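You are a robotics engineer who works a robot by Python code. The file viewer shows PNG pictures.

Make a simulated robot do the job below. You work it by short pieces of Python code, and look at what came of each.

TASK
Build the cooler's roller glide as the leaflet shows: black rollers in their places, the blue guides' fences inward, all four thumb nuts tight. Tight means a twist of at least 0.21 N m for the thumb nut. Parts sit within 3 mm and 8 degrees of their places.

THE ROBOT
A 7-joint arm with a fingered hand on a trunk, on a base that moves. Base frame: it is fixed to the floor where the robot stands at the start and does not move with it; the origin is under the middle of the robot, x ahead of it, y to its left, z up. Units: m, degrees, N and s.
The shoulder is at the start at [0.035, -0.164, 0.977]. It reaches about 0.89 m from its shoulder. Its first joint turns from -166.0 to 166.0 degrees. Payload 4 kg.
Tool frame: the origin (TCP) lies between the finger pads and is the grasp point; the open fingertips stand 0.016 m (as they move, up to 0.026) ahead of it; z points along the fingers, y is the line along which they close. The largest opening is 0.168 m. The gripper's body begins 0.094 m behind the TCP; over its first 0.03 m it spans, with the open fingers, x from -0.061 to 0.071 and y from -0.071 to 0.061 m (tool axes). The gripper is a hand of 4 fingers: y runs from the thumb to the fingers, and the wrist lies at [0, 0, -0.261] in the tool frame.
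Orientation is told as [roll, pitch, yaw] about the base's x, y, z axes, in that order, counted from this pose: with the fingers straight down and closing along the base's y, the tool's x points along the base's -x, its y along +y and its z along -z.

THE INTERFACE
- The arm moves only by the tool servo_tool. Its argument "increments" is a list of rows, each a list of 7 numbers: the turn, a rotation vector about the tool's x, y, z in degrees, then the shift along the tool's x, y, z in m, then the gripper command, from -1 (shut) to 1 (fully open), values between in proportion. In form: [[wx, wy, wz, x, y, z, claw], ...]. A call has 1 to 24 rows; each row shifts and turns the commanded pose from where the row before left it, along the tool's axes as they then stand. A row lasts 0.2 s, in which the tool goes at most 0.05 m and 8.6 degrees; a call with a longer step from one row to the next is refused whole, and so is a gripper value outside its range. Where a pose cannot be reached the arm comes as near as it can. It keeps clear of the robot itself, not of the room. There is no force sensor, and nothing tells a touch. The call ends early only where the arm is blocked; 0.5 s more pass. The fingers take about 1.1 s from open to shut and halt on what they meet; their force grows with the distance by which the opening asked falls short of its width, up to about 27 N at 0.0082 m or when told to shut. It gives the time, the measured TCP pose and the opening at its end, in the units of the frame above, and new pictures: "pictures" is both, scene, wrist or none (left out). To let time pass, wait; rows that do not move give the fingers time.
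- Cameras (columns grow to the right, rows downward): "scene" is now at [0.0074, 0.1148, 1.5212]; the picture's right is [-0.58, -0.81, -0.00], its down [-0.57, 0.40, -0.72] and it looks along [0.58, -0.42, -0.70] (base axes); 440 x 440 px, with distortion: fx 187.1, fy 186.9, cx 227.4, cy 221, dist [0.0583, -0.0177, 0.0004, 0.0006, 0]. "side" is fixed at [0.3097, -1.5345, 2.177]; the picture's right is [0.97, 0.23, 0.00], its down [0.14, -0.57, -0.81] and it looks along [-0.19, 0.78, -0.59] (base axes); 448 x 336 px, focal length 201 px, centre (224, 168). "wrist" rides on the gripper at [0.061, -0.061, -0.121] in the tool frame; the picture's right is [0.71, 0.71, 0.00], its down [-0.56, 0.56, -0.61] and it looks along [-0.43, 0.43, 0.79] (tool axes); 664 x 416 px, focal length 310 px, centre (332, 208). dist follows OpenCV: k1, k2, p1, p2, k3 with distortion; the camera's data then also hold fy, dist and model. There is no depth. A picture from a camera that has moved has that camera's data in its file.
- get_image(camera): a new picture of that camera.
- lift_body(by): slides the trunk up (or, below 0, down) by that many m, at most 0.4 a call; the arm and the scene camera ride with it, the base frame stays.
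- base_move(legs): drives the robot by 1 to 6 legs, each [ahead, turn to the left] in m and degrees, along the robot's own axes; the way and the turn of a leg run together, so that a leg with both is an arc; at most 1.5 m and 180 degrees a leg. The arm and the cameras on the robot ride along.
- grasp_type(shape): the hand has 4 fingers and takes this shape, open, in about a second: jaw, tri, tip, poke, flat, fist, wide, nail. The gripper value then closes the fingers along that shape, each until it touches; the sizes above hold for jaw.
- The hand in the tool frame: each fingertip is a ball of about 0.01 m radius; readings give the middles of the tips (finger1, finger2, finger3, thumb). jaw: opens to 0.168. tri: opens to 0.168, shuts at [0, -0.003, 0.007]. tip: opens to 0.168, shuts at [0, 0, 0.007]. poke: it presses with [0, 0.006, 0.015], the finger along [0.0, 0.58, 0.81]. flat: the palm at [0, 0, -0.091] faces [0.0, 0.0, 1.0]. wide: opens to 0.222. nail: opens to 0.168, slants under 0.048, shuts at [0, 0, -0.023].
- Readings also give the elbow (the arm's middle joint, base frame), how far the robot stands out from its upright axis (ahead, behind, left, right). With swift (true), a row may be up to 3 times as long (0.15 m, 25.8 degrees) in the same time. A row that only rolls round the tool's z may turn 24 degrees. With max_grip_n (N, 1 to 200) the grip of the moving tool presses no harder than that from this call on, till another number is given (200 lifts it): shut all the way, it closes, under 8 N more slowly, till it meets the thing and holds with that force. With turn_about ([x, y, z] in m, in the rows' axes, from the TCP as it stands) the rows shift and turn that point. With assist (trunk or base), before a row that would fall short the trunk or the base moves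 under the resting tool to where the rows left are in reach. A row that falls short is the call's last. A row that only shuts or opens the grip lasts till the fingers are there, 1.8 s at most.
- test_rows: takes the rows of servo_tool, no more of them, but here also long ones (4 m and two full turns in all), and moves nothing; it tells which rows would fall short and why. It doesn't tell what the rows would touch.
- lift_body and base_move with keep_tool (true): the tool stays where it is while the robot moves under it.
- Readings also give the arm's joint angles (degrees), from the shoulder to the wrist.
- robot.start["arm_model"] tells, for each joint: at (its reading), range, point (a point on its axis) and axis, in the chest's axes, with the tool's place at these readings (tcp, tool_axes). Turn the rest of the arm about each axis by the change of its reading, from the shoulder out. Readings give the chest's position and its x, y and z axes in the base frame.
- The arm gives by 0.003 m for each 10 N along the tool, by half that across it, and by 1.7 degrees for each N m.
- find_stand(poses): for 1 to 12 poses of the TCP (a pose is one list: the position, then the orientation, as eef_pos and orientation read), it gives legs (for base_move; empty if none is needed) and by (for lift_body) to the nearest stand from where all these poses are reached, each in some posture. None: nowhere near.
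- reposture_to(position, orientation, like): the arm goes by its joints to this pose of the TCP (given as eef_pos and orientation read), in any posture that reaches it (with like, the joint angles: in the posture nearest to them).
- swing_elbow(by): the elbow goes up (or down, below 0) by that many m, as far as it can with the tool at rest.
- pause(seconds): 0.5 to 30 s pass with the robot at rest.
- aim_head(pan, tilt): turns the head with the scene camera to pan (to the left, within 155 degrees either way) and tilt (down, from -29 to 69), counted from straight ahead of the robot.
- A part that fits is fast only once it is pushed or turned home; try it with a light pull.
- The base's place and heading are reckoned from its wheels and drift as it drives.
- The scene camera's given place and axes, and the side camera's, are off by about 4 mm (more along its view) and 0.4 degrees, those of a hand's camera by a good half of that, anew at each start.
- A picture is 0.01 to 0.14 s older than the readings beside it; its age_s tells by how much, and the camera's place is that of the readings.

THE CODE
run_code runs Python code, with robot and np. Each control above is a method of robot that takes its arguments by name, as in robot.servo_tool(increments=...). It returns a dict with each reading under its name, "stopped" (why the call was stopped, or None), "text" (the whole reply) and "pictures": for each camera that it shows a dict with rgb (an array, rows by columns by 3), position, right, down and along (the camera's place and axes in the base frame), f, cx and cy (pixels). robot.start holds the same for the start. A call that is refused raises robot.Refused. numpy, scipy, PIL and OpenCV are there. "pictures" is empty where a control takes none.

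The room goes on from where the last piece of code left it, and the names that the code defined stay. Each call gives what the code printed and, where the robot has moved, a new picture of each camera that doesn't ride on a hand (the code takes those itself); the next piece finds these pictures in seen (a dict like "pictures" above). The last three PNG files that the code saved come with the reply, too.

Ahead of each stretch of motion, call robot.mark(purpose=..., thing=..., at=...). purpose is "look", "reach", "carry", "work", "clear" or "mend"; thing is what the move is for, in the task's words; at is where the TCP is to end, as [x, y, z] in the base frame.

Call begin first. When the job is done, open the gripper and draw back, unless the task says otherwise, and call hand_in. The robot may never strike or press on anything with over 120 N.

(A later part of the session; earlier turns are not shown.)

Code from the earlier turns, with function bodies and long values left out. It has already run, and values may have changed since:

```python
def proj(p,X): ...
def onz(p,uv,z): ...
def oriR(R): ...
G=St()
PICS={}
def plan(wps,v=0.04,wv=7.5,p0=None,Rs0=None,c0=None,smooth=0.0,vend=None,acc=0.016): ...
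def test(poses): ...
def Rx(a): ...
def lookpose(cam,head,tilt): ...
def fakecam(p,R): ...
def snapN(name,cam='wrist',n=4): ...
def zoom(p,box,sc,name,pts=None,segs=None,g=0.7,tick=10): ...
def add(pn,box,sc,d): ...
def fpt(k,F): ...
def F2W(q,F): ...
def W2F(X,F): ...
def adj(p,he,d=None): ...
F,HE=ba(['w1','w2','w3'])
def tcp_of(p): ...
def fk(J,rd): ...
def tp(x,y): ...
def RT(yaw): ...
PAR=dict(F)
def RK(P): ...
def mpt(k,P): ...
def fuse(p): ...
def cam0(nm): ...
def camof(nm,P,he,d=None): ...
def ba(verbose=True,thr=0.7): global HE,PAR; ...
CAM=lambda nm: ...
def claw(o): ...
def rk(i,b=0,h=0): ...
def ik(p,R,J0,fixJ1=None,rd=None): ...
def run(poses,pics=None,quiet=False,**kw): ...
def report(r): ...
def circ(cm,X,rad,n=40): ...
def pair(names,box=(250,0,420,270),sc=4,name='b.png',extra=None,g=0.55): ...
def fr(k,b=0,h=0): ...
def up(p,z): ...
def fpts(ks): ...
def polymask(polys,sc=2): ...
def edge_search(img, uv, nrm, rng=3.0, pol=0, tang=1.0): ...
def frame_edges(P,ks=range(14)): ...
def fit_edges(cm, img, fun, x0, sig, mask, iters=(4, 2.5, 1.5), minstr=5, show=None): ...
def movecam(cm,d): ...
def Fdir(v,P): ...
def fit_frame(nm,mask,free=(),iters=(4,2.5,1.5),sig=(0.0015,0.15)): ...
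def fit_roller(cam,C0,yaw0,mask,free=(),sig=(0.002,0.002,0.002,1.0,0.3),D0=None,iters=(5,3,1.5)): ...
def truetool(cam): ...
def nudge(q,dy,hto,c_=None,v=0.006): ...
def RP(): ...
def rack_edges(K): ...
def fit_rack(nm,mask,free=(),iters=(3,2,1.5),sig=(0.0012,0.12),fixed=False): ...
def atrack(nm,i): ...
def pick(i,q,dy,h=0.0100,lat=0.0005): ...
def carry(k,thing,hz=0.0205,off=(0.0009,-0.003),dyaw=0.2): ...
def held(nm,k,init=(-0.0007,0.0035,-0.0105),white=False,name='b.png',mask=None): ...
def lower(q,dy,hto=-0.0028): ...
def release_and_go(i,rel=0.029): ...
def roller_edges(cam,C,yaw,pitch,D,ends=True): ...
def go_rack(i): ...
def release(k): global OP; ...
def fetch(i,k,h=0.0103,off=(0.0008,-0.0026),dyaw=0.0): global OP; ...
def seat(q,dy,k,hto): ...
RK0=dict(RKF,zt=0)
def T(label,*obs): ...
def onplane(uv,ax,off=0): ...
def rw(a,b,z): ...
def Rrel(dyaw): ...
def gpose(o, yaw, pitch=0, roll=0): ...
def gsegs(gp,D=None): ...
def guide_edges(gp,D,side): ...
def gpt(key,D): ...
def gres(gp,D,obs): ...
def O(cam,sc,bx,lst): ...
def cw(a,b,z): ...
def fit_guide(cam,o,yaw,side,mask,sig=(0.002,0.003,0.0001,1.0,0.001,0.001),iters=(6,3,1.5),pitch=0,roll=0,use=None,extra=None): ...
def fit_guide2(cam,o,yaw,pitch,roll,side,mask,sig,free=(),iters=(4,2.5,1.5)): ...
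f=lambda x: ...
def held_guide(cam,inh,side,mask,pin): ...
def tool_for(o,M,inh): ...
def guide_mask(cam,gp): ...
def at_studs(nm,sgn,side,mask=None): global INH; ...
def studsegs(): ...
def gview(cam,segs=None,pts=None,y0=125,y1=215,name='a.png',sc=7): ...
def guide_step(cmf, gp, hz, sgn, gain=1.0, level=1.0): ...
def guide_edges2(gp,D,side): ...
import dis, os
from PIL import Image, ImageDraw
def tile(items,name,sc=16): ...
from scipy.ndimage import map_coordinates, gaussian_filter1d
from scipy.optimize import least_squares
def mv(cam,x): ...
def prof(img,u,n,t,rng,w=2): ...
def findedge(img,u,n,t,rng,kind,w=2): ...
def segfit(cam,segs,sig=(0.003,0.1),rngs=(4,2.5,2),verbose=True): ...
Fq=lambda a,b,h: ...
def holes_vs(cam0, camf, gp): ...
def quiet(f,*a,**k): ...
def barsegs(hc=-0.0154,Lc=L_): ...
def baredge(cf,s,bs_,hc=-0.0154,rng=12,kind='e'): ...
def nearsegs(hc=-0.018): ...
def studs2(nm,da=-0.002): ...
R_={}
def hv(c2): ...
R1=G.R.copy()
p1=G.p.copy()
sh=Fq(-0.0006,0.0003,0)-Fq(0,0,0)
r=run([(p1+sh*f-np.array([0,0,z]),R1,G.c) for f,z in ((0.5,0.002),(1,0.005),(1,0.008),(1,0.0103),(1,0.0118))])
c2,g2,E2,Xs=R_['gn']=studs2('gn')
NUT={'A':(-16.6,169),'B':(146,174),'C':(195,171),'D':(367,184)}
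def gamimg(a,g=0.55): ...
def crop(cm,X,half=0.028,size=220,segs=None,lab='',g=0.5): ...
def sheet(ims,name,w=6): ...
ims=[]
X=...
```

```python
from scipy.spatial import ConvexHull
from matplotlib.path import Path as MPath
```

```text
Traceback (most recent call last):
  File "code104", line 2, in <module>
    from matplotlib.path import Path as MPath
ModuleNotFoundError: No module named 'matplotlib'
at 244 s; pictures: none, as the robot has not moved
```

```python
import cv2
ND=dict(H=0.0295,t=0.011,R=0.013,r=0.006)
def ring(P,Ax,rad,h,n=48,ph=0):
    an=np.arange(n)*2*np.pi/n+ph; return P+(Ax@np.stack([rad*np.cos(an),rad*np.sin(an),np.full(n,h)])).T
def nut_local(cam,P,Ax,D):
    """silhouette samples as (part, angle, height fraction) and image normals; P is the middle of the head's top"""
    C=Ax.T@(np.array(cam['position'])-P); ac=np.arctan2(C[1],C[0]); rho=np.hypot(C[0],C[1]); out=[]
    for part,rad in (('h',D['R']),('s',D['r'])):
        al=np.arccos(min(rad/max(rho,1e-6),1.0))
        if part=='h':
            out+=[('h',a,0.0) for a in np.linspace(ac+al+0.15,ac+2*np.pi-al-0.15,12)]
        out+=[(part,a,1.0) for a in np.linspace(ac-al+0.15,ac+al-0.15,9 if part=='h' else 6)]
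        for s in(-1,1): out+=[(part,ac+s*al,f) for f in (0.25,0.5,0.75)]
    return out
def nut_pts(S,P,Ax,D):
    return np.array([P+Ax@np.array([(D['R'] if p=='h' else D['r'])*np.cos(a),(D['R'] if p=='h' else D['r'])*np.sin(a),-(f*D['t'] if p=='h' else D['t']+f*(D['H']-D['t']))]) for p,a,f in S])
def nut_obs(cam,P,Ax,D,rng,mask=None,minstr=4,parts='hs'):
    img=np.asarray(cam['rgb'],float); S=[s for s in nut_local(cam,P,Ax,D) if s[0] in parts]; X=nut_pts(S,P,Ax,D); U=proj(cam,X)
    hh=cv2.convexHull(proj(cam,np.r_[ring(P,Ax,D['R'],0),ring(P,Ax,D['R'],-D['t'])]).astype(np.float32))
    hs=cv2.convexHull(proj(cam,np.r_[ring(P,Ax,D['r'],-D['t']),ring(P,Ax,D['r'],-D['H'])]).astype(np.float32))
    obs=[]
    for s,u in zip(S,U):
        o=hs if s[0]=='h' else hh
        if cv2.pointPolygonTest(o,(float(u[0]),float(u[1])),True)>-1.5: continue
        if not(4<u[0]<659 and 4<u[1]<411): continue
        s2=(s[0],s[1]+0.02,s[2]) if s[2] in(0.0,1.0) else (s[0],s[1],s[2]+0.05)
        t=np.ravel(proj(cam,nut_pts([s2],P,Ax,D)))-u; t/=np.linalg.norm(t); n=np.array([-t[1],t[0]])
        me=hh if s[0]=='h' else hs
        if cv2.pointPolygonTest(me,tuple(map(float,u+n)),True)>cv2.pointPolygonTest(me,tuple(map(float,u-n)),True): n=-n
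        if mask is not None and any(mask[int(round(v[1])),int(round(v[0]))] for v in (u,u+3*n)): continue
        ss,pr=prof(img,u,n,t,rng,1); v=gaussian_filter1d(pr.mean(1),2,order=1)*4; v=np.where(np.abs(ss)<=rng,v,-1e9); i=int(np.argmax(v))
        if abs(ss[i])>rng-0.3 or v[i]<minstr: continue
        ins=pr[max(i-8,0)]
        if ins.mean()>75 or ins.max()-ins.min()>22: continue
        dd=0.5*(v[i-1]-v[i+1])/(v[i-1]-2*v[i]+v[i+1]-1e-9)
        obs.append((s,u+(ss[i]+0.25*dd)*n,n))
    return obs
def nutsegs(P,Ax=np.eye(3),D=None):
    D=D or ND
    return [np.r_[q,q[:1]] for q in (ring(P,Ax,D['R'],0,24),ring(P,Ax,D['R'],-D['t'],24),ring(P,Ax,D['r'],-D['H'],24))]
def pcam(nm):
    cm=dict(camof(nm,PAR,HE)); cm['rgb']=CAM(nm)['rgb']; return cm
views={'A':['w2','w3','w6','w7','w8'],'C':['ga','gb','gc','gd','ge','g2'],'D':['w6','w7','gb','gc','gd','ge','g2']}
cams={nm:pcam(nm) for v in views.values() for nm in v}; names=sorted(cams); I3=np.eye(3)
x=np.r_[[v for k in 'ACD' for v in np.ravel(rw(*NUT[k],0.8875))[:2]],0.8875,0.0295,0.011,0.013,0.006,np.zeros(3*len(names))]
def unpack(x):
    return {k:np.r_[x[2*i:2*i+2],x[6]] for i,k in enumerate('ACD')},dict(H=x[7],t=x[8],R=x[9],r=x[10]),{nm:mv(cams[nm],np.r_[x[11+3*i:14+3*i],0,0,0]) for i,nm in enumerate(names)}
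for rng in (6,4,2.5,2):
    Ps,D,cs=unpack(x); OB=[(k,nm,nut_obs(cs[nm],Ps[k],I3,D,rng)) for k in views for nm in views[k]]; OB=[o for o in OB if o[2]]
    def res(x):
        Ps,D,cs=unpack(x)
        return np.r_[np.concatenate([((proj(cs[nm],nut_pts([o[0] for o in ob],Ps[k],I3,D))-np.array([o[1] for o in ob]))*np.array([o[2] for o in ob])).sum(1)/0.4 for k,nm,ob in OB]),x[11:]/0.001]
    s=least_squares(res,x,loss='soft_l1',x_scale=1e-3); x=s.x
Ps,D,cs=unpack(x); print({k:np.round(np.ravel(W2F(v,RK0))*1e3,1) for k,v in Ps.items()},x[6],{k:round(v*1e3,2) for k,v in D.items()},np.median(np.abs(s.fun))*0.4); print(np.round(x[11:].reshape(-1,3)*1e3,1).tolist())
sheet([crop(cs[nm],Ps[k]-[0,0,0.013],lab=k+nm,segs=nutsegs(Ps[k],I3,D),half=0.024) for k in views for nm in views[k]],'a.png',6)
```

```text
{'A': array([-16.9, 170. , 887.2]), 'C': array([196.2, 165.7, 887.2]), 'D': array([368.3, 178.9, 887.2])} 0.8871902353414288 {'H': np.float64(29.06), 't': np.float64(10.14), 'R': np.float64(13.4), 'r': np.float64(7.11)} 0.12795159554689775
[[0.0, 0.3, 0.3], [-0.1, -0.9, 0.6], [0.3, -1.4, -1.0], [0.3, -1.2, -0.6], [-0.3, 0.3, 0.1], [-0.3, 0.5, 0.2], [-0.5, 0.0, -0.2], [0.1, -0.0, 0.1], [-0.1, 0.7, -0.1], [1.2, 0.2, 0.5], [-0.2, 0.4, -0.0]]
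at 244 s; pictures: a.png
```

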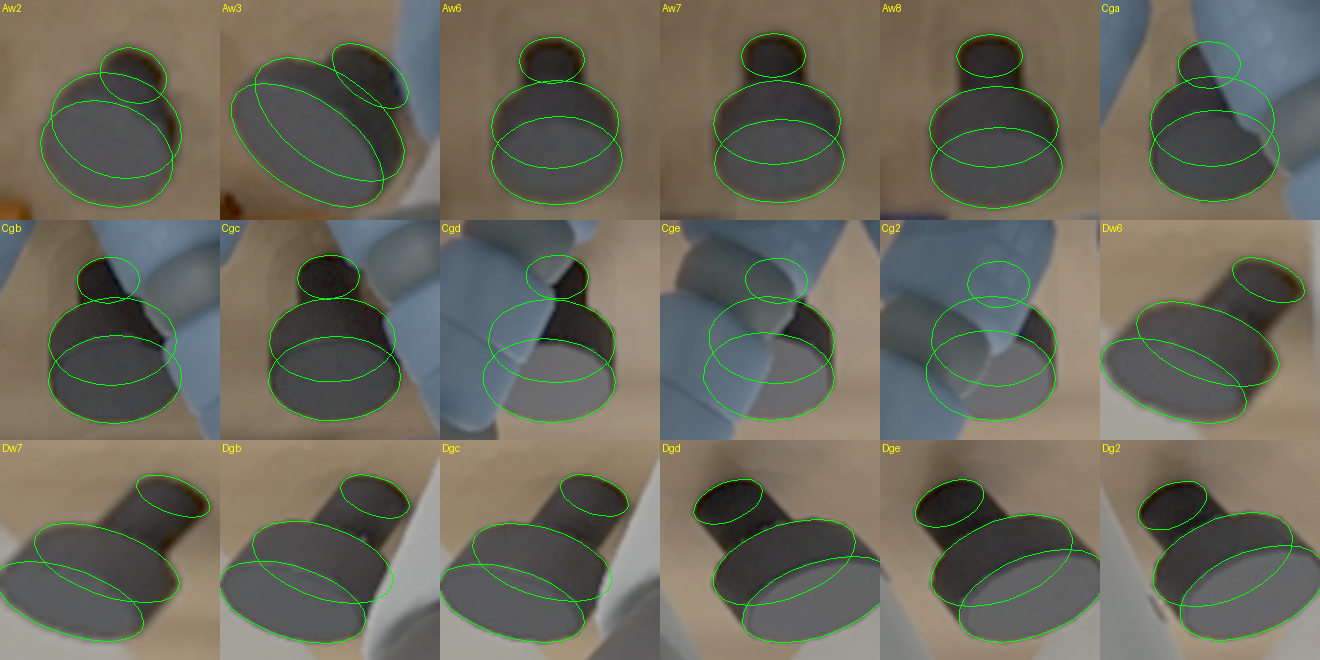

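```python
ND=dict(H=0.029,t=0.0102,R=0.0134,r=0.0071); NP=dict(Ps)
ims=[]
for nm in ('w1','w2','w3','w4','w6','h1'):
    cm=pcam(nm); u=np.ravel(proj(cm,Fq(0.14,0.17,0.05)[None])); print(nm,u)
    x0=int(np.clip(u[0]-70,0,524)); y0=int(np.clip(u[1]-70,0,276))
    zoom(cm,(x0,y0,x0+140,y0+140),3,'t.png',g=0.6,tick=20); ims.append(np.array(Image.open('t.png')))
sheet(ims,'a.png',3); os.remove('t.png')
P=np.r_[np.ravel(rw(146,174,0.8872))[:2],0.8872]
for rng in (6,4,2.5):
    OB=[(nm,nut_obs(cs[nm],P,I3,ND,rng)) for nm in ('g2','ge','gd')]; OB=[o for o in OB if o[1]]
    P[:2]=least_squares(lambda x:np.concatenate([((proj(cs[nm],nut_pts([o[0] for o in ob],np.r_[x,P[2]],I3,ND))-np.array([o[1] for o in ob]))*np.array([o[2] for o in ob])).sum(1)/0.4 for nm,ob in OB]),P[:2],loss='soft_l1',x_scale=1e-3).x
print(np.ravel(W2F(P,RK0))*1e3,[len(o[1]) for o in OB]); NP['B']=P
sheet([crop(cs[nm],P-[0,0,0.013],lab=nm,segs=nutsegs(P),half=0.04,size=400) for nm in ('g2','ge','gc')],'b.png',3)
```

```text
w1 [159.4951 299.8599]
w2 [335.9698 269.2319]
w3 [222.1006 186.1881]
w4 [70.9406 85.7738]
w6 [426.4035 361.5329]
h1 [-27.8185 386.9662]
[149.271  177.0175 887.2   ] [9, 8, 7]
at 244 s; pictures: a.png, b.png
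```

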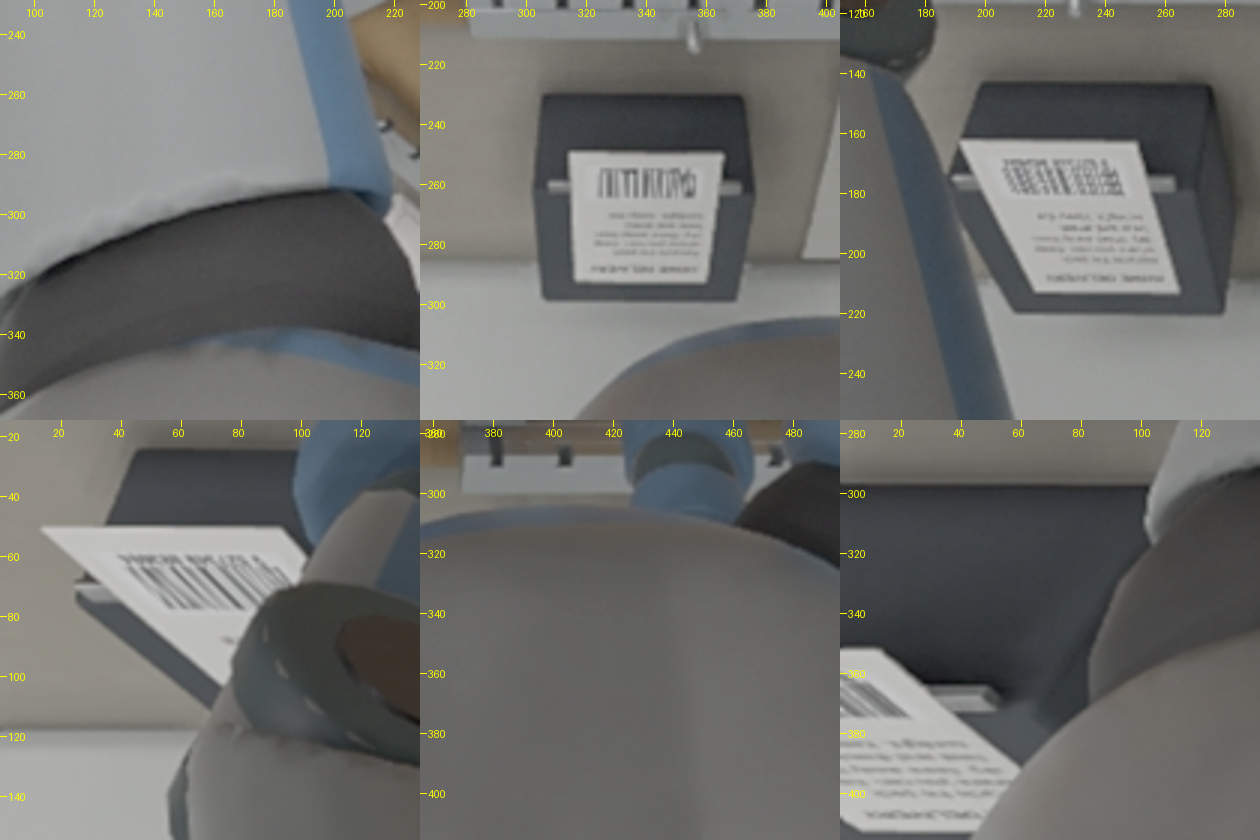

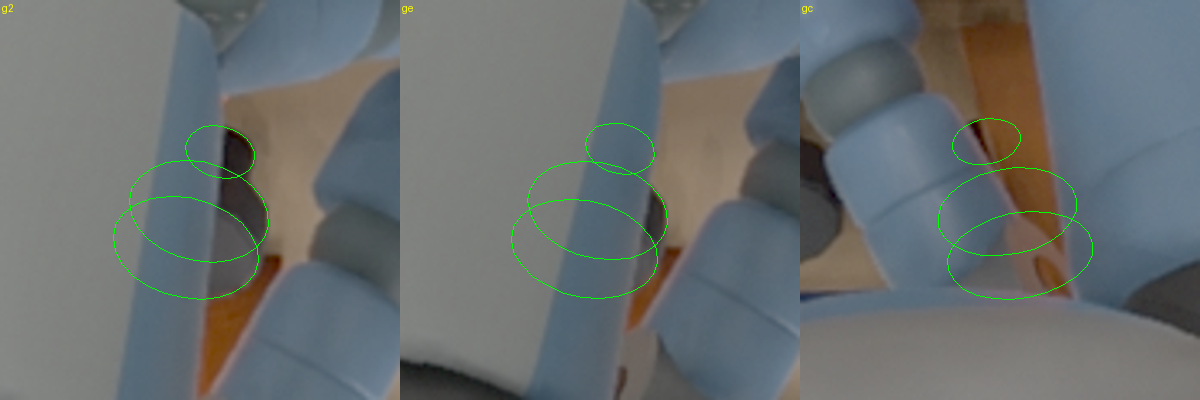

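```python
def tri2(*obs):
    A=np.zeros((3,3));b=np.zeros(3)
    for nm,u,v in obs:
        cm=pcam(nm); d=np.array(cm['along'])+(u-cm['cx'])/cm['f']*np.array(cm['right'])+(v-cm['cy'])/cm['f']*np.array(cm['down']); d/=np.linalg.norm(d)
        M=np.eye(3)-np.outer(d,d); A+=M; b+=M@np.array(cm['position'])
    X=np.linalg.solve(A,b); return X,[np.round(np.ravel(proj(pcam(nm),X[None]))-[u,v],1).tolist() for nm,u,v in obs]
for lab,o in (('paper front R',(('w2',314,249),('w3',191.3,162),('w4',13.4,50.6))),('paper front L',(('w2',366.4,249.6),('w3',251.4,163),('w4',93.4,50.4))),('paper back R',(('w2',316.4,292.4),('w3',216.4,213))),('paper back L',(('w2',360.7,293),('w3',265.4,213.7))),
   ('box bot R',(('w2',305.4,230),('w3',198.7,143.7))),('box bot L',(('w2',372.4,230.4),('w3',275.7,144.4))),('box top L',(('w2',376.4,263.7),('w3',271,178.4)))):
    X,e=tri2(*o); print(lab,np.round(np.ravel(W2F(X,PAR))*1e3,1),round(X[2],4),e)
ims=[]
for nm,X in (('w3',rw(11,176,0.89)),('w6',rw(11,176,0.89)),('w8',rw(11,176,0.89)),('w2',rw(11,176,0.89)),('w1',rw(150,176,0.89)),('w5',rw(150,176,0.89)),('g2',rw(155,176,0.89)),('ga',rw(155,176,0.89)),('r6',rw(155,176,0.89))):
    sg=[np.array([np.ravel(rw(a0,b,0.858)),np.ravel(rw(a0,b,0.912)),np.ravel(rw(a1,b,0.912)),np.ravel(rw(a1,b,0.858))]) for a0,a1,b in((11,154.5,146.5),(12,155,206.5))]
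    try: ims.append(crop(pcam(nm),np.ravel(X),half=0.07,size=420,segs=sg,lab=nm,g=0.6))
    except Exception as e: print(nm,e)
sheet(ims,'a.png',3)
```

```text
paper front R [173.7 137.6  36.3] 0.9215 [[-0.1, -0.2], [0.2, 0.3], [-0.3, -0.2]]
paper front L [ 94.4 135.5  38.7] 0.9239 [[0.1, -0.1], [-0.1, -0.2], [0.2, 0.4]]
paper back R [173.1 247.8  42.2] 0.9274 [[0.0, -0.2], [-0.0, 0.2]]
paper back L [ 95.7 250.5  41.4] 0.9266 [[0.0, -0.2], [-0.0, 0.2]]
box bot R [193.  170.3 -33.2] 0.852 [[0.0, -0.0], [-0.0, 0.0]]
box bot L [ 75.6 171.2 -33.5] 0.8517 [[-0.0, 0.1], [0.0, -0.1]]
box top L [ 75.3 172.4  35.5] 0.9207 [[0.1, -0.9], [-0.2, 1.0]]
at 244 s; pictures: a.png
```

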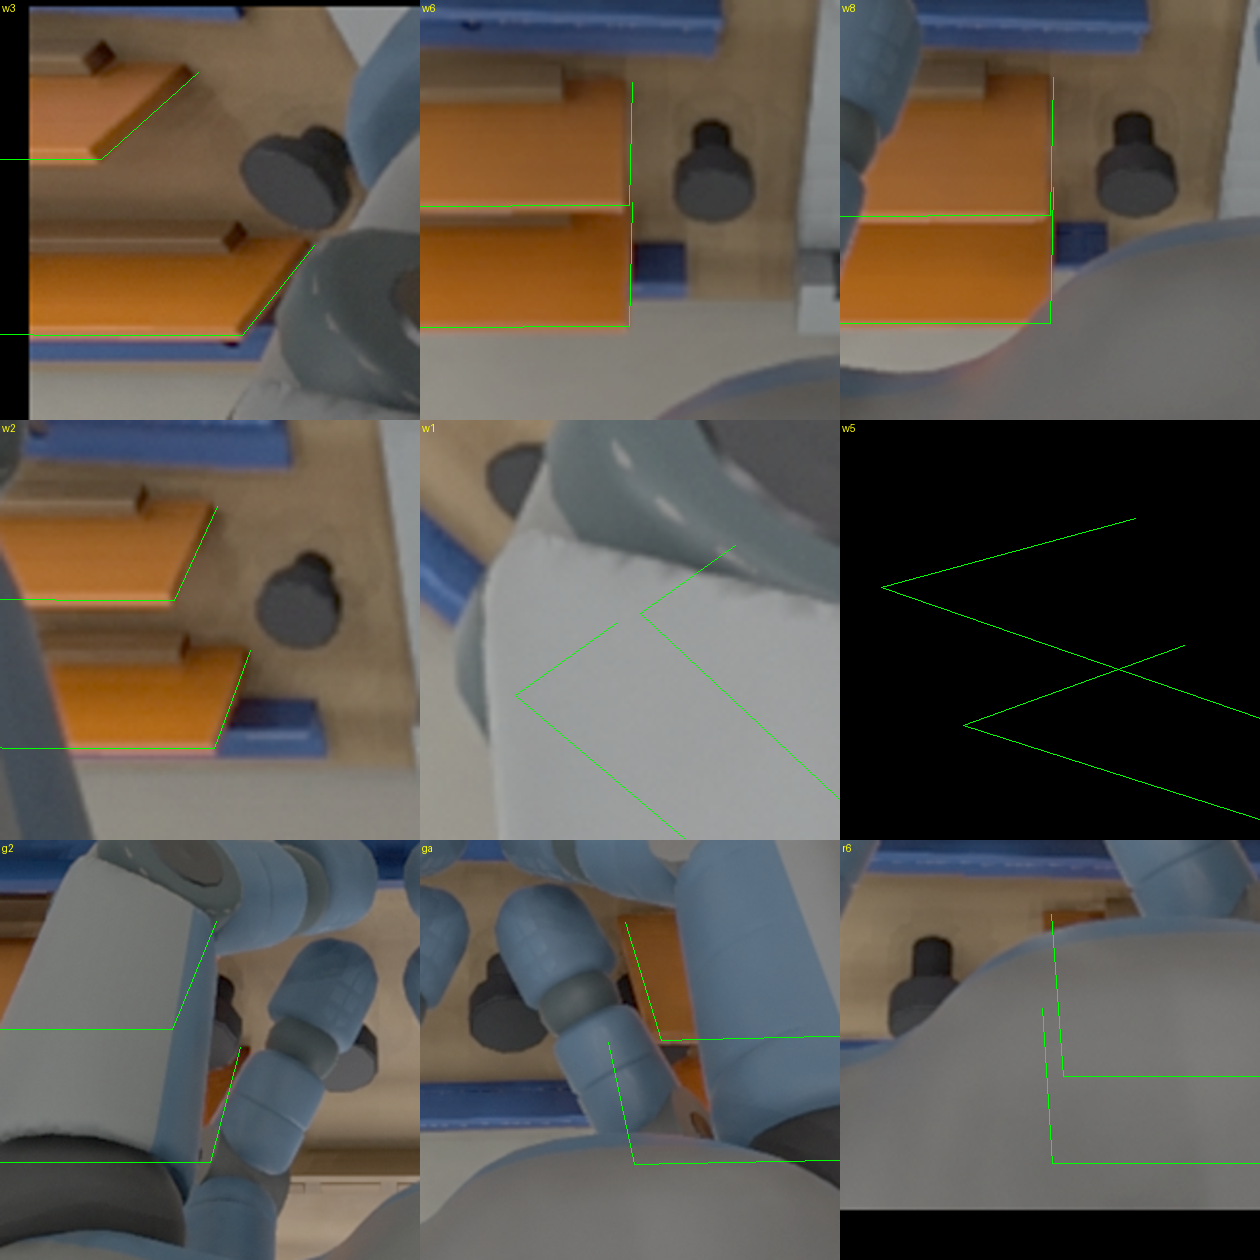

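```python
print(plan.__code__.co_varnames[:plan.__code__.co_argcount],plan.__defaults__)
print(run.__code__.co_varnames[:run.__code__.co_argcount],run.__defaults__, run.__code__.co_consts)
print(claw(0.03),claw(0.038), RT(-61.35)[:,2], oriR(RT(-16.35)), oriR(Rrel(0)), oriR(Rrel(45)), HE)
cm=pcam('gn'); tt=truetool(cm); print(tt, CAM('gn')['rd'].keys() if isinstance(CAM('gn')['rd'],dict) else CAM('gn')['rd'])
print(np.ravel(W2F(NP['A'],PAR)))
```

```text
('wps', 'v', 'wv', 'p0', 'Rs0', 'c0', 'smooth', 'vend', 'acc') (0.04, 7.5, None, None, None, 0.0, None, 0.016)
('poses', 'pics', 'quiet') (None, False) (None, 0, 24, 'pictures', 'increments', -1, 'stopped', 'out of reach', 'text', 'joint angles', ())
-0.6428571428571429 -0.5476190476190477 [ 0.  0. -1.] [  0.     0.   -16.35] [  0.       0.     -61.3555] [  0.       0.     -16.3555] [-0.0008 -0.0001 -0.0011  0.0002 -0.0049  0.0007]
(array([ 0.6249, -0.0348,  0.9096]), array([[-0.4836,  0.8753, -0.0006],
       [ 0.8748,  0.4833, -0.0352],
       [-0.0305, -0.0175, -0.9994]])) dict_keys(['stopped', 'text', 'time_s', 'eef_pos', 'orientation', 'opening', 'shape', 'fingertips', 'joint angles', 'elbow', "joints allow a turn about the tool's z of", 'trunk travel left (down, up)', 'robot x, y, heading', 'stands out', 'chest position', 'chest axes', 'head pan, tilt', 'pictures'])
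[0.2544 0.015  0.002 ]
at 244 s; pictures: none, as the robot has not moved
```

```python
CO=claw(0.038); ZG=0.0065
p0=G.p.copy(); R0=G.R.copy()
rel=[(p0+[0,0,z],R0,CO) for z in (0.0,0.001,0.004,0.012)]
RA=Rrel(45); pA=NP['A']+[0,0,ZG]
ps=plan([(p0+[0,0,0.045],R0,CO),(pA+[0,0,0.062],RA,CO),(pA+[0,0,0.028],RA,CO)],p0=rel[-1][0],Rs0=R0,c0=CO,smooth=0.02)
for p,R,c_ in ps: print(np.round(np.ravel(W2F(p,RK0))*1e3),np.round(oriR(R),1),round(c_,2))
print(test(rel+ps))
```

```text
[-301.   87.  937.] [-1.  -1.7  0. ] -0.55
[-288.   91.  955.] [-1.  -1.7 -0.7] -0.55
[-251.  102.  955.] [-1.  -1.7 -2.8] -0.55
[-214.  112.  955.] [-1.  -1.7 -4.9] -0.55
[-177.  123.  955.] [-1.  -1.7 -7.1] -0.55
[-140.  134.  955.] [-1.  -1.7 -9.2] -0.55
[-103.  145.  955.] [ -1.   -1.7 -11.4] -0.55
[-65. 156. 956.] [ -1.   -1.7 -13.5] -0.55
[-28. 167. 956.] [ -1.   -1.7 -15.7] -0.55
[-17. 170. 937.] [ -1.   -1.7 -16.3] -0.55
[-17. 170. 922.] [ -1.   -1.7 -16.3] -0.55
every row is in reach
fingertips at the last pose, as now bent (base frame): [[0.621, -0.318, 0.916], [0.635, -0.326, 0.917], [0.626, -0.341, 0.917], [0.612, -0.332, 0.917]]
{'stopped': None, 'text': 'every row is in reach\nfingertips at the last pose, as now bent (base frame): [[0.621, -0.318, 0.916], [0.635, -0.326, 0.917], [0.626, -0.341, 0.917], [0.612, -0.332, 0.917]]', 'every row is in reach': '', 'fingertips at the last pose, as now bent (base frame)': [[0.621, -0.318, 0.916], [0.635, -0.326, 0.917], [0.626, -0.341, 0.917], [0.612, -0.332, 0.917]], 'pictures': {}}
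at 244 s; pictures: scene, side
```

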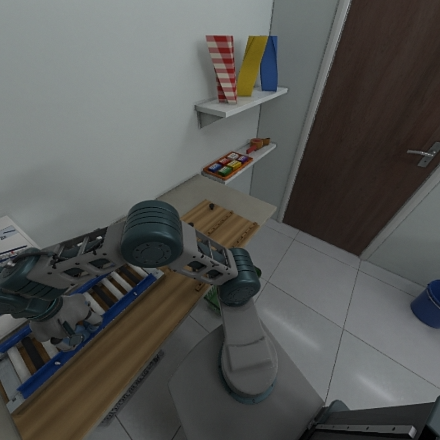

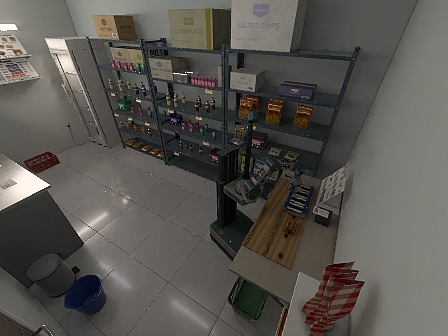

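```python
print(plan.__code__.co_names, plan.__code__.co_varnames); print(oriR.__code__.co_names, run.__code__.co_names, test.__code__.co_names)
print(oriR(R0),oriR(RA),oriR(G.R))
ps2=plan([(p0+[0,0,0.045],R0,CO),(pA+[0,0,0.062],RA,CO),(pA+[0,0,0.028],RA,CO)],p0=rel[-1][0],smooth=0.02)
for p,R,c_ in ps2: print(np.round(np.ravel(W2F(p,RK0))*1e3),np.round(oriR(R),1),round(c_,2))
dis.dis(plan)
```

```text
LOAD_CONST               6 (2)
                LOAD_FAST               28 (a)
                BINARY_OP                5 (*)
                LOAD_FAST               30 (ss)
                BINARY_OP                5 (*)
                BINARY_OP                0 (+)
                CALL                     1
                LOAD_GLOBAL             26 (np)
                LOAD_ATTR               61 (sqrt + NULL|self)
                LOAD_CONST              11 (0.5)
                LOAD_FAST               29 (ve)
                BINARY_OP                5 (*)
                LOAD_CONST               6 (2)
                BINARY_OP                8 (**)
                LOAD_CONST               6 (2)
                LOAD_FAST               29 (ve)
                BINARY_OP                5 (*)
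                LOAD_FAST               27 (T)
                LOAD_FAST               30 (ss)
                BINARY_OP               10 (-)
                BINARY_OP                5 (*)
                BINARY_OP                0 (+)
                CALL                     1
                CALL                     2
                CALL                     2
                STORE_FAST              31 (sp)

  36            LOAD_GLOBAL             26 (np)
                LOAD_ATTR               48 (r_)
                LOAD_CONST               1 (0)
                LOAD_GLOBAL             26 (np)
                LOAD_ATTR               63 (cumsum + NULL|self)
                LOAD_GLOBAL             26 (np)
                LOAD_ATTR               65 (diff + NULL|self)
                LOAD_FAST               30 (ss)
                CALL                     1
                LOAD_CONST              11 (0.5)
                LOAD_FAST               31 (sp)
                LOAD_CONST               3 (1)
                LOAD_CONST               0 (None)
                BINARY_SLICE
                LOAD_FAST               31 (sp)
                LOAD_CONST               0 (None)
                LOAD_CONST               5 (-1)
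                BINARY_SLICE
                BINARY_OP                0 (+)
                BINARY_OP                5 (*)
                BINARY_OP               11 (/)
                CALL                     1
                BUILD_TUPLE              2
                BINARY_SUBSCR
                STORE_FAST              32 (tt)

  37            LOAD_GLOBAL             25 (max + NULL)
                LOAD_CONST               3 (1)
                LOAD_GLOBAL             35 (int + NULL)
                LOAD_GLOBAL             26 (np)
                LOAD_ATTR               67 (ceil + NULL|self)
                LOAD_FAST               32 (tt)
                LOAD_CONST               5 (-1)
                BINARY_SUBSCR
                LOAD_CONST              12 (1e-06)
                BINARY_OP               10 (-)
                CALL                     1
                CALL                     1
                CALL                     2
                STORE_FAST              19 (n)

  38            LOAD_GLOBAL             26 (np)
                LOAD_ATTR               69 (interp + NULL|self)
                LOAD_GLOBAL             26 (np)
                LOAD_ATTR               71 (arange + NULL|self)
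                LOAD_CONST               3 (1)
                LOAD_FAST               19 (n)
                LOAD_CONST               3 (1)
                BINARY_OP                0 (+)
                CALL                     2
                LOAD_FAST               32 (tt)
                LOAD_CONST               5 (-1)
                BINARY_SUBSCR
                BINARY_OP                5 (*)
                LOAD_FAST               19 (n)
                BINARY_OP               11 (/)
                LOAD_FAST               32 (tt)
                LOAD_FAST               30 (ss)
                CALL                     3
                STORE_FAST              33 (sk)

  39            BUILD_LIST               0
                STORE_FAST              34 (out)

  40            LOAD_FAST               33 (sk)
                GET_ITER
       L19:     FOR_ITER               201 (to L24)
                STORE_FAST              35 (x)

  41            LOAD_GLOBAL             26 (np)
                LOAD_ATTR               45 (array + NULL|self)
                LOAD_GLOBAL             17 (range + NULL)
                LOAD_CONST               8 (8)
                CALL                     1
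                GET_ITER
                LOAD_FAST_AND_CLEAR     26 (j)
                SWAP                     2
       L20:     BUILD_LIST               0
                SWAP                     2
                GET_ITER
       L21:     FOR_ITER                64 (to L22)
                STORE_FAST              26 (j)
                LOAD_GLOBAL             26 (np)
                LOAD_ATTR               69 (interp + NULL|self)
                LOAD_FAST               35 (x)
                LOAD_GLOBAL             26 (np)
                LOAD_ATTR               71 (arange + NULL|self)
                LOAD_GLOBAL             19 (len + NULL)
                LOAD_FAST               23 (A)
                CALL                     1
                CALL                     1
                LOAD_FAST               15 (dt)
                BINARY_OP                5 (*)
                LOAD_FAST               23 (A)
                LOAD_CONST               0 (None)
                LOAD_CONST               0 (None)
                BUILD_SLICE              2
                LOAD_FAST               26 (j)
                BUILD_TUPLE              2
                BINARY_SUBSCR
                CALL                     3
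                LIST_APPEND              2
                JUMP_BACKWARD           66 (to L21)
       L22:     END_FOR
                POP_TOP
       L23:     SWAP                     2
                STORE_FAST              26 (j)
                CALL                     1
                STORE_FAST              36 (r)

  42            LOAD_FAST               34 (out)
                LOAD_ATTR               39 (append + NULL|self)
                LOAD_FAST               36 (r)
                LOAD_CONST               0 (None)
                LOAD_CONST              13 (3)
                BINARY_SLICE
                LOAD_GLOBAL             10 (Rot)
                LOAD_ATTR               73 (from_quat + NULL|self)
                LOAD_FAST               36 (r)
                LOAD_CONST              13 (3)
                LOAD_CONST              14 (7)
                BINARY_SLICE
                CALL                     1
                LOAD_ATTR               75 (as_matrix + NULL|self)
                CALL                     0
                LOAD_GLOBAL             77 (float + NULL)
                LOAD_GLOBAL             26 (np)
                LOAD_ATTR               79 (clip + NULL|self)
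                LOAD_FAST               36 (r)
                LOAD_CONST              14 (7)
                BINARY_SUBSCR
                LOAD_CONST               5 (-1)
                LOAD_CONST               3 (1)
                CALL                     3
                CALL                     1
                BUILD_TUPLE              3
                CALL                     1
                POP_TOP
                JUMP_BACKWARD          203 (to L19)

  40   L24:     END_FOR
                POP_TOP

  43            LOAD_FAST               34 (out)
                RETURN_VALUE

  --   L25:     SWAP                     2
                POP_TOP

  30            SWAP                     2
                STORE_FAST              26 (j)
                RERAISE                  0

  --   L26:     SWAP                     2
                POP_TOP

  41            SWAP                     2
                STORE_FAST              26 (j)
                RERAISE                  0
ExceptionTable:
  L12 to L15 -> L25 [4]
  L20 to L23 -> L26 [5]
at 244 s; pictures: none, as the robot has not moved
```

```python
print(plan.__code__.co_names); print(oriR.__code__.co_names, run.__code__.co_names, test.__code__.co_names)
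print(oriR(R0),oriR(RA),oriR(G.R))
for p,R,c_ in ps2: print(np.round(np.ravel(W2F(p,RK0))*1e3),np.round(oriR(R),1),round(c_,2))
```

```text
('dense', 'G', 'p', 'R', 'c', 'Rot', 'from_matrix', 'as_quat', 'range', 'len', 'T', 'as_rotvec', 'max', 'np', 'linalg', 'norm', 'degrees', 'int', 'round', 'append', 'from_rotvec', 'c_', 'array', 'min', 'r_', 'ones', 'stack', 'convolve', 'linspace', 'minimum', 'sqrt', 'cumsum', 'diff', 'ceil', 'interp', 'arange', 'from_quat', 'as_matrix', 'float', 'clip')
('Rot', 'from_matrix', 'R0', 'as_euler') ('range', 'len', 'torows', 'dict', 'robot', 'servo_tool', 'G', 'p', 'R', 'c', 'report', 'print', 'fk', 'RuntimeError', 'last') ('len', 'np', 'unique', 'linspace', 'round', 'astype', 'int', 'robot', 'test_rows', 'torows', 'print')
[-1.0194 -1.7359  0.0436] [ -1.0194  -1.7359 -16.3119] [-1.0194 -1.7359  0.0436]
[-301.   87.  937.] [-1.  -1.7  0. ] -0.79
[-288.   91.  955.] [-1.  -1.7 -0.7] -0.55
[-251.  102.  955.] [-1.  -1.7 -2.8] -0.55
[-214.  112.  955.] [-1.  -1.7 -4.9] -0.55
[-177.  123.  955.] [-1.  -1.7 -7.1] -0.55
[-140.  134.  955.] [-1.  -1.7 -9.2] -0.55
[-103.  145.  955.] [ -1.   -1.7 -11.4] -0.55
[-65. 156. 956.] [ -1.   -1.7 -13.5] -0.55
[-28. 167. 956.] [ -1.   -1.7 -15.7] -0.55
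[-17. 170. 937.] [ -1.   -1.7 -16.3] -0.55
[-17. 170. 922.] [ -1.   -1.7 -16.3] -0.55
at 244 s; pictures: none, as the robot has not moved
```

```python
R0=np.diag([-1.,1,-1])
import types
mine=set('p1,R1,ps,r,cmf,gp,E,inf,p2,tile,mv,prof,findedge,segfit,Fq,L_,bo,bi,nearsegs,holes_vs,nm,cmf_,gp_,E_,inf_,c2,Xs,U,g2,u,h,q,quiet,studs2,E2,sg,cm,barsegs,ims,m,cf,baredge,s,bs_,k,o,a,A,B,R_,box,db,hv,sh,NUT,gamimg,crop,sheet,b,X,d,ND,ring,views,cams,names,I3,x,unpack,Ps,D,cs,OB,res,rng,NP,x0,y0,P,tri2,lab,e,tt,CO,ZG,p0,R0,rel,RA,pA,p,R,c_,pcam,nutsegs,ps2,Image,Rot,glob,os,io'.split(','))
def gl(co):
    s={i.argval for i in dis.get_instructions(co) if i.opname=='LOAD_GLOBAL'}
    for k in co.co_consts:
        if isinstance(k,types.CodeType): s|=gl(k)
    return s
for n_,f_ in list(globals().items()):
    if isinstance(f_,types.FunctionType) and f_.__code__.co_filename.startswith('code') and int(f_.__code__.co_filename[4:])<88:
        w_=(gl(f_.__code__)&mine)-{'Image','Rot'}
        if w_: print(n_,f_.__code__.co_filename,w_)
print(oriR(G.R),oriR(Rrel(45)))
```

```text
Rori code3 {'R0'}
oriR code3 {'R0'}
lookpose code4 {'R0'}
RT code14 {'R0'}
[ -0.8732  -1.6792 -60.787 ] [  0.       0.     -16.3555]
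at 244 s; pictures: none, as the robot has not moved
```

```python
pc=G.p.copy(); Rc=G.R.copy()
rel=[(pc+[0,0,z],Rc,CO) for z in (0.0,0.001,0.004,0.012)]
RA=Rrel(45); pA=NP['A']+[0,0,ZG]
ps=plan([(pc+[0,0,0.045],Rc,CO),(pA+[0,0,0.062],RA,CO),(pA+[0,0,0.028],RA,CO)],p0=rel[-1][0],Rs0=Rc,c0=CO,smooth=0.02)
for p,R,c_ in ps: print(np.round(np.ravel(W2F(p,RK0))*1e3),np.round(oriR(R),1),round(c_,2))
t_=test(rel+ps)
assert 'every row' in t_['text'] and abs(oriR(ps[0][1])[2]+60.8)<3
robot.mark(purpose='clear',thing='blue guide',at=[float(v) for v in rel[-1][0]])
r=run(rel)
robot.mark(purpose='reach',thing='thumb nut',at=[float(v) for v in pA])
r=run(ps)
snapN('nA',n=3)
cm=pcam('nA'); zoom(cm,(0,0,664,416),2,'a.png',segs=nutsegs(NP['A']),g=0.6,tick=50); print(r['fingertips'])
```

```text
[-301.   87.  937.] [ -0.9  -1.7 -60.8] -0.55
[-288.   91.  955.] [ -0.9  -1.6 -58.9] -0.55
[-251.  102.  955.] [ -0.8  -1.3 -53.1] -0.55
[-214.  112.  955.] [ -0.8  -1.1 -47.2] -0.55
[-177.  123.  955.] [ -0.7  -0.9 -41.4] -0.55
[-140.  134.  955.] [ -0.5  -0.6 -35.6] -0.55
[-103.  145.  955.] [ -0.4  -0.4 -29.8] -0.55
[-65. 156. 956.] [ -0.2  -0.2 -24. ] -0.55
[-28. 167. 956.] [ -0.1  -0.1 -18.1] -0.55
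[-17. 170. 937.] [  0.    0.  -16.4] -0.55
[-17. 170. 922.] [  0.    0.  -16.4] -0.55
every row is in reach
fingertips at the last pose, as now bent (base frame): [[0.613, -0.326, 0.917], [0.627, -0.317, 0.917], [0.635, -0.332, 0.917], [0.62, -0.34, 0.917]]
t 246.1 pos [0.624, -0.0334, 0.9214] open 0.0373 err mm [ 0.5 -0.2 -0.2] fk [ 1.3 -1.5 -0.8] deg [-0.09  0.04 -0.25] J [23.6, -91.4, 29.5, 84.3, 4.3, 67.2, 0.1] ch [0.119, -0.0834, 1.0536]  
t 248.7 pos [0.6238, -0.3295, 0.9207] open 0.0373 err mm [ 0.6 -0.8 -1. ] fk [ 0.9 -0.5 -1.1] deg [ 0.09  0.1  -0.35] J [47.2, -75.5, 29.1, 85.2, -0.2, 65.8, -79.6] ch [0.12, -0.0822, 1.0549]  
[[0.0293, -0.0005, 0.0072], [0.0005, 0.0287, 0.0071], [-0.0273, -0.0004, 0.0074], [0.0003, -0.0277, 0.0075]]
at 249 s; pictures: scene, side, a.png
```

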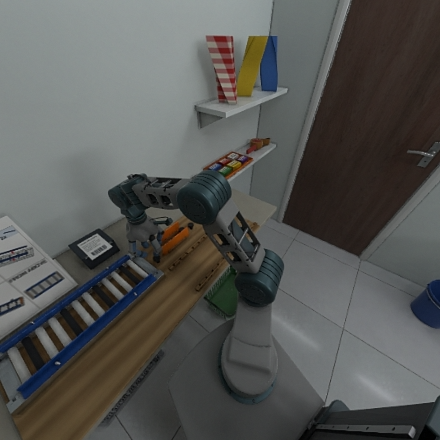

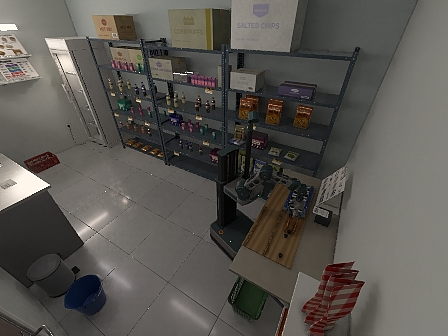

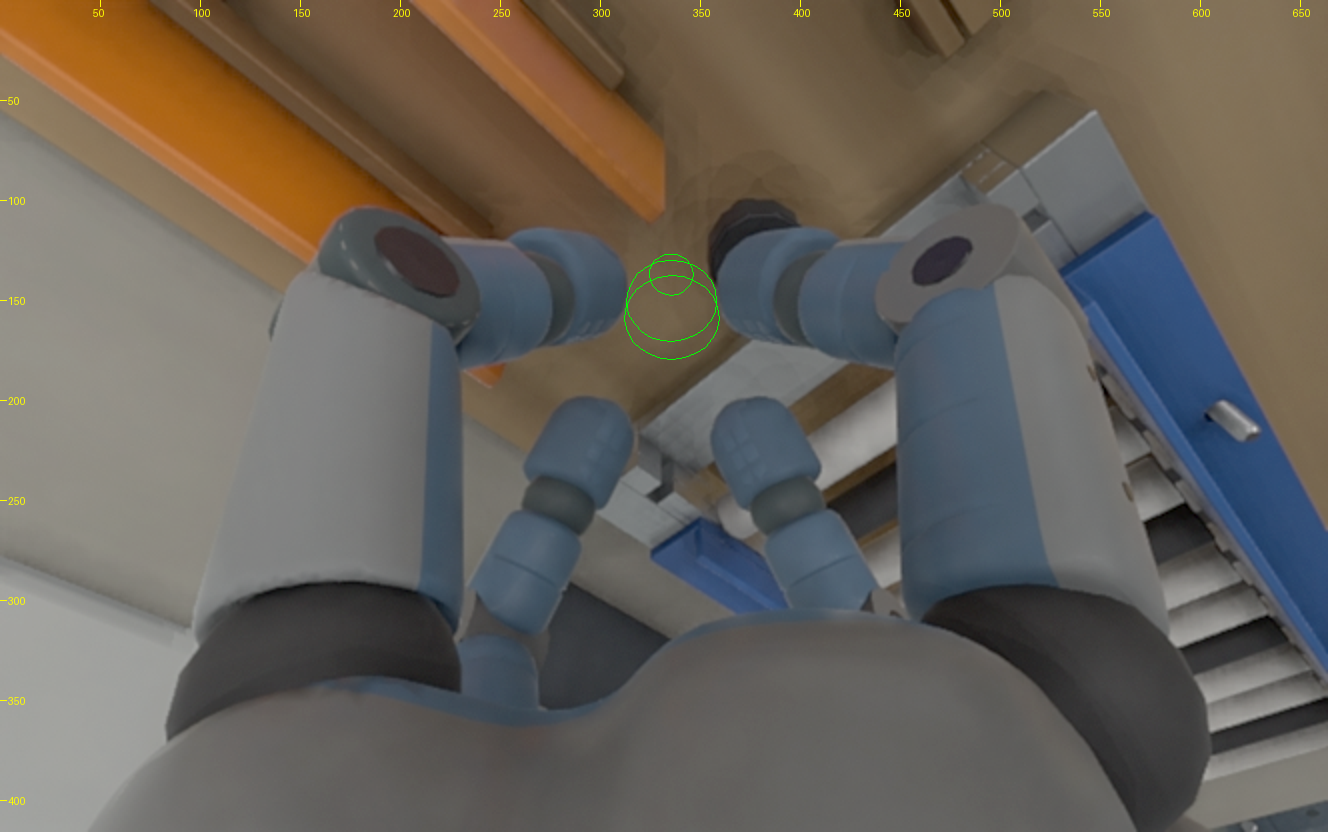

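```python
P=np.ravel(onz(cm,np.array([378,130]),0.8872)); print(np.ravel(W2F(P,RK0))*1e3)
ims=[crop(cm,P-[0,0,0.01],half=0.03,size=420,g=0.45,lab='nA')]
Xm=np.ravel(rw(-17,155,0.875))
for nm in ('w8','w15','r2','h','ga','gd','g2','gh','gk'):
    c3=pcam(nm); u=np.ravel(proj(c3,Xm[None])); print(nm,u.round())
    if nm in('w15','r2','h','gd','gh'): ims.append(crop(c3,Xm,half=0.06,size=420,g=0.5,lab=nm,segs=nutsegs(NP['A'])))
sheet(ims,'a.png',3)
```

```text
[-20.3784 141.7019 887.2   ]
w8 [351. 278.]
w15 [353. 334.]
r2 [395. 327.]
h [201. 167.]
ga [657. 222.]
gd [-16. 283.]
g2 [ 15. 251.]
gh [-30. 218.]
gk [-32. 216.]
at 249 s; pictures: a.png
```

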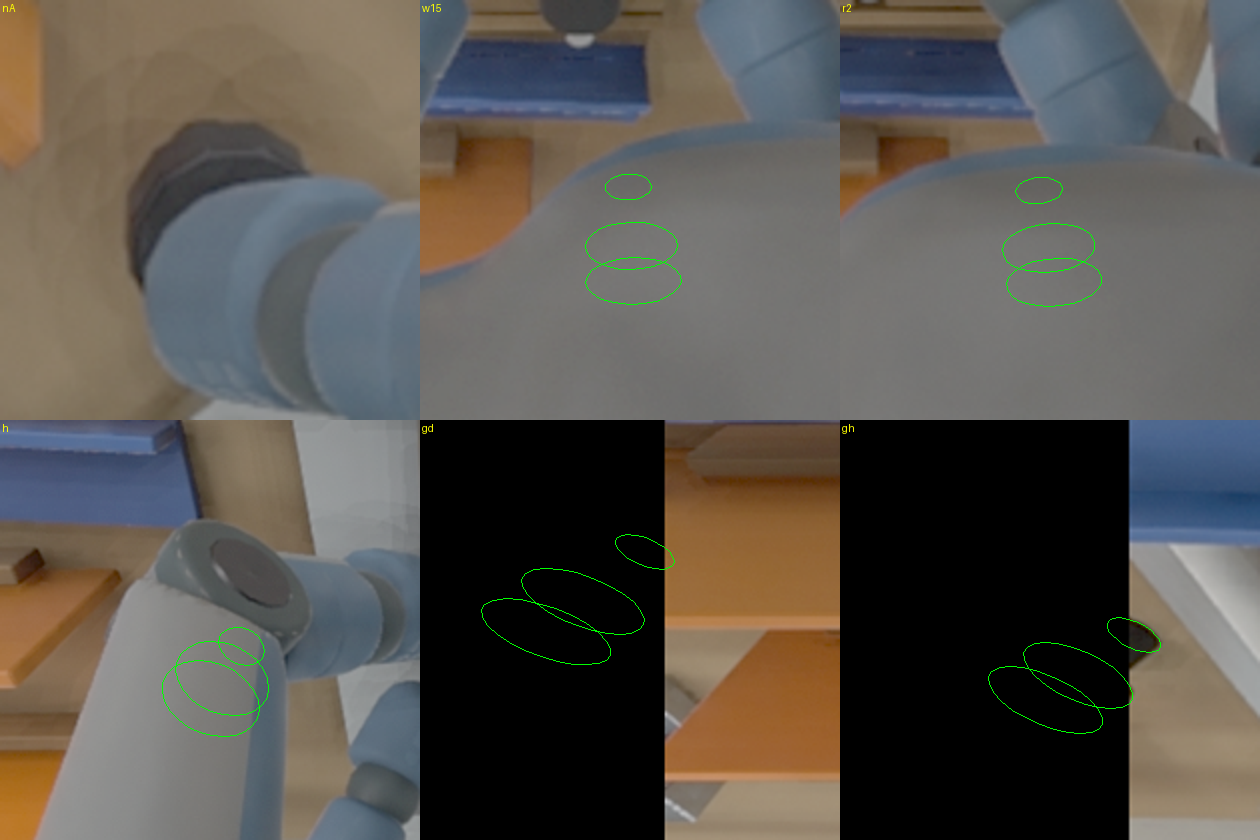

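```python
def platesegs():
    return [np.array([np.ravel(rw(a0,b,0.858)),np.ravel(rw(a0,b,0.912)),np.ravel(rw(a1,b,0.912)),np.ravel(rw(a1,b,0.858))]) for a0,a1,b in((11,154.5,146.5),(12,155,206.5))]
def clipsegs(cm,segs):
    out=[]
    for sg in segs:
        sg=np.array(sg); dn=np.concatenate([np.linspace(sg[i],sg[i+1],12) for i in range(len(sg)-1)])
        ok=(dn-np.array(cm['position']))@np.array(cm['along'])>0.04
        if ok.sum()>1: out.append(dn[ok])
    return out
zoom(cm,(0,0,664,416),2,'a.png',segs=clipsegs(cm,nutsegs(NP['A'])+barsegs(-0.018)+studsegs()+platesegs()),g=0.6,tick=50)
print(cm['position'],cm['along'],CAM('nA')['position'],CAM('nA')['along'])
im=robot.get_image(camera='scene')['pictures']['scene']
zoom(im,(110,200,210,300),10,'b.png',g=0.6)
```

```text
[ 0.548  -0.3714  1.0429] [ 0.5415  0.288  -0.7898] [ 0.548  -0.3714  1.0429] [ 0.5415  0.288  -0.7898]
at 249 s; pictures: a.png, b.png
```

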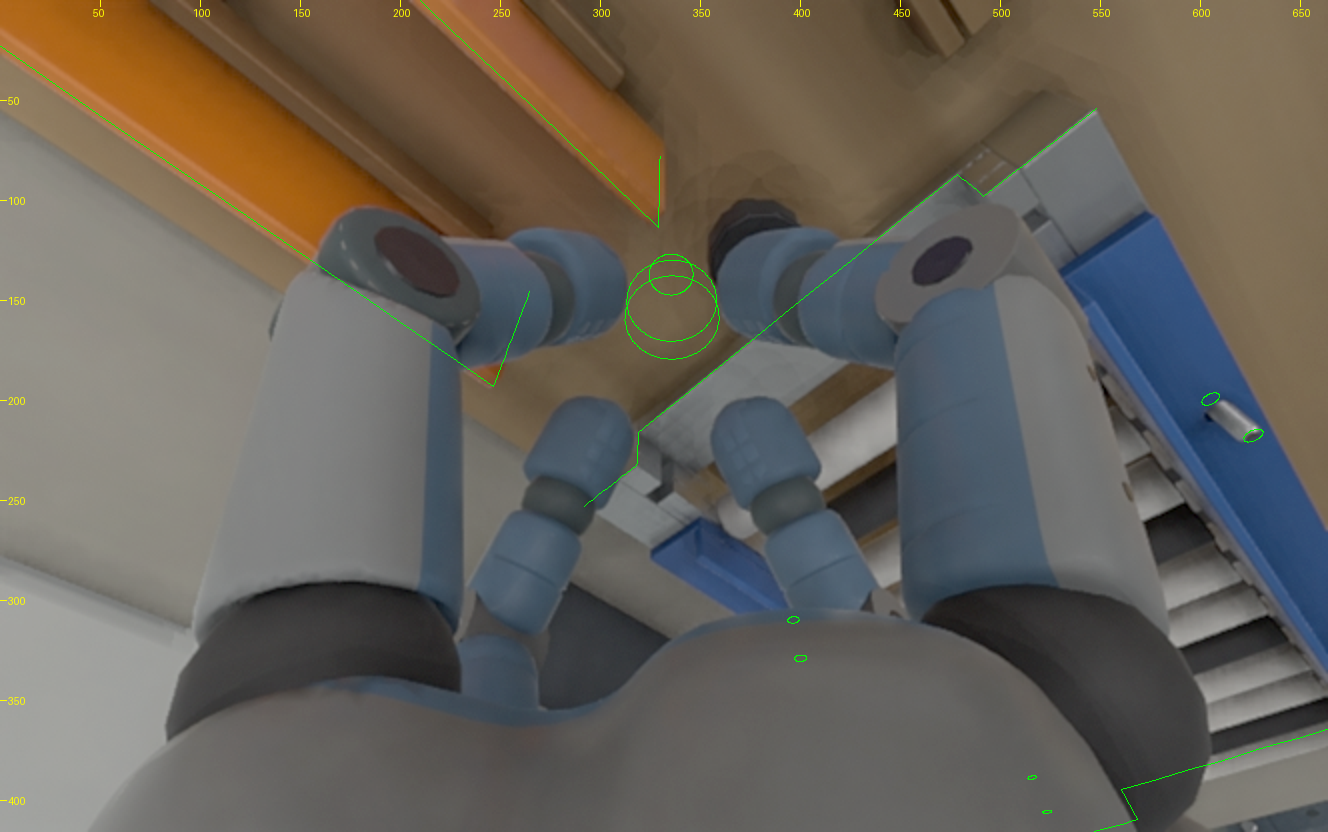

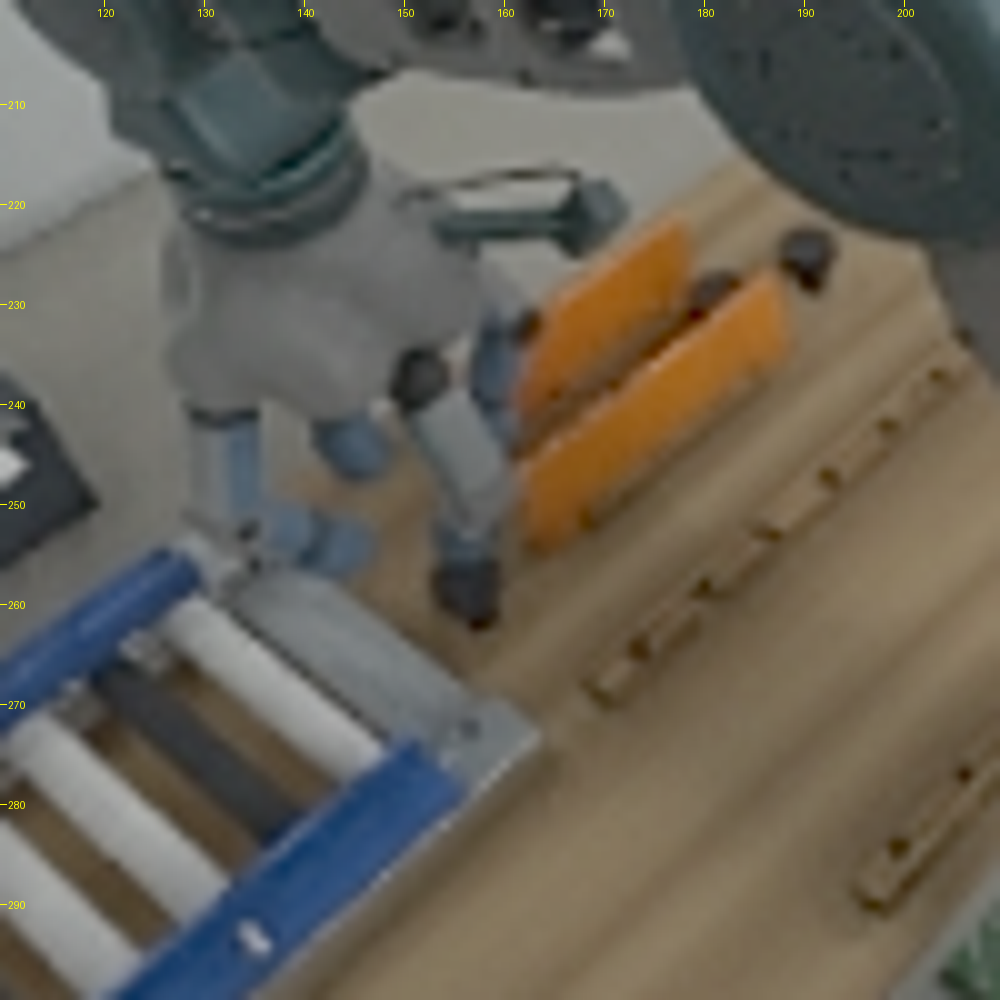

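```python
def fit_nut(cm,P,rngs=(6,4,2.5),free=(0,1),Ax=I3,mask=None,parts='hs',prior=None):
    P=np.array(P,float); fr_=list(free)
    for rng in rngs:
        ob=nut_obs(cm,P,Ax,ND,rng,mask,parts=parts)
        def rs(x):
            Q=P.copy(); Q[fr_]=x
            return ((proj(cm,nut_pts([o[0] for o in ob],Q,Ax,ND))-np.array([o[1] for o in ob]))*np.array([o[2] for o in ob])).sum(1)/0.4
        s=least_squares(rs,P[fr_],loss='soft_l1',x_scale=1e-3); P[fr_]=s.x
    print('  nut fit n',len(ob),'mad',round(float(np.median(np.abs(s.fun)))*0.4,2),'rack',np.round(np.ravel(W2F(P,RK0))*1e3,1)); return P,ob
PA,ob=fit_nut(cm,P,parts='h')
ims=[crop(cm,PA-[0,0,0.01],half=0.03,size=420,g=0.45,lab='nA',segs=nutsegs(PA))]
for nm in ('ga','gh','gk','gm','h'):
    ims.append(crop(pcam(nm),Xm,half=0.06,size=420,g=0.5,lab=nm,segs=nutsegs(NP['A'])+nutsegs(PA)))
sheet(ims,'a.png',3)
```

```text
nut fit n 13 mad 0.19 rack [-21.1 141.5 887.2]
at 249 s; pictures: a.png
```

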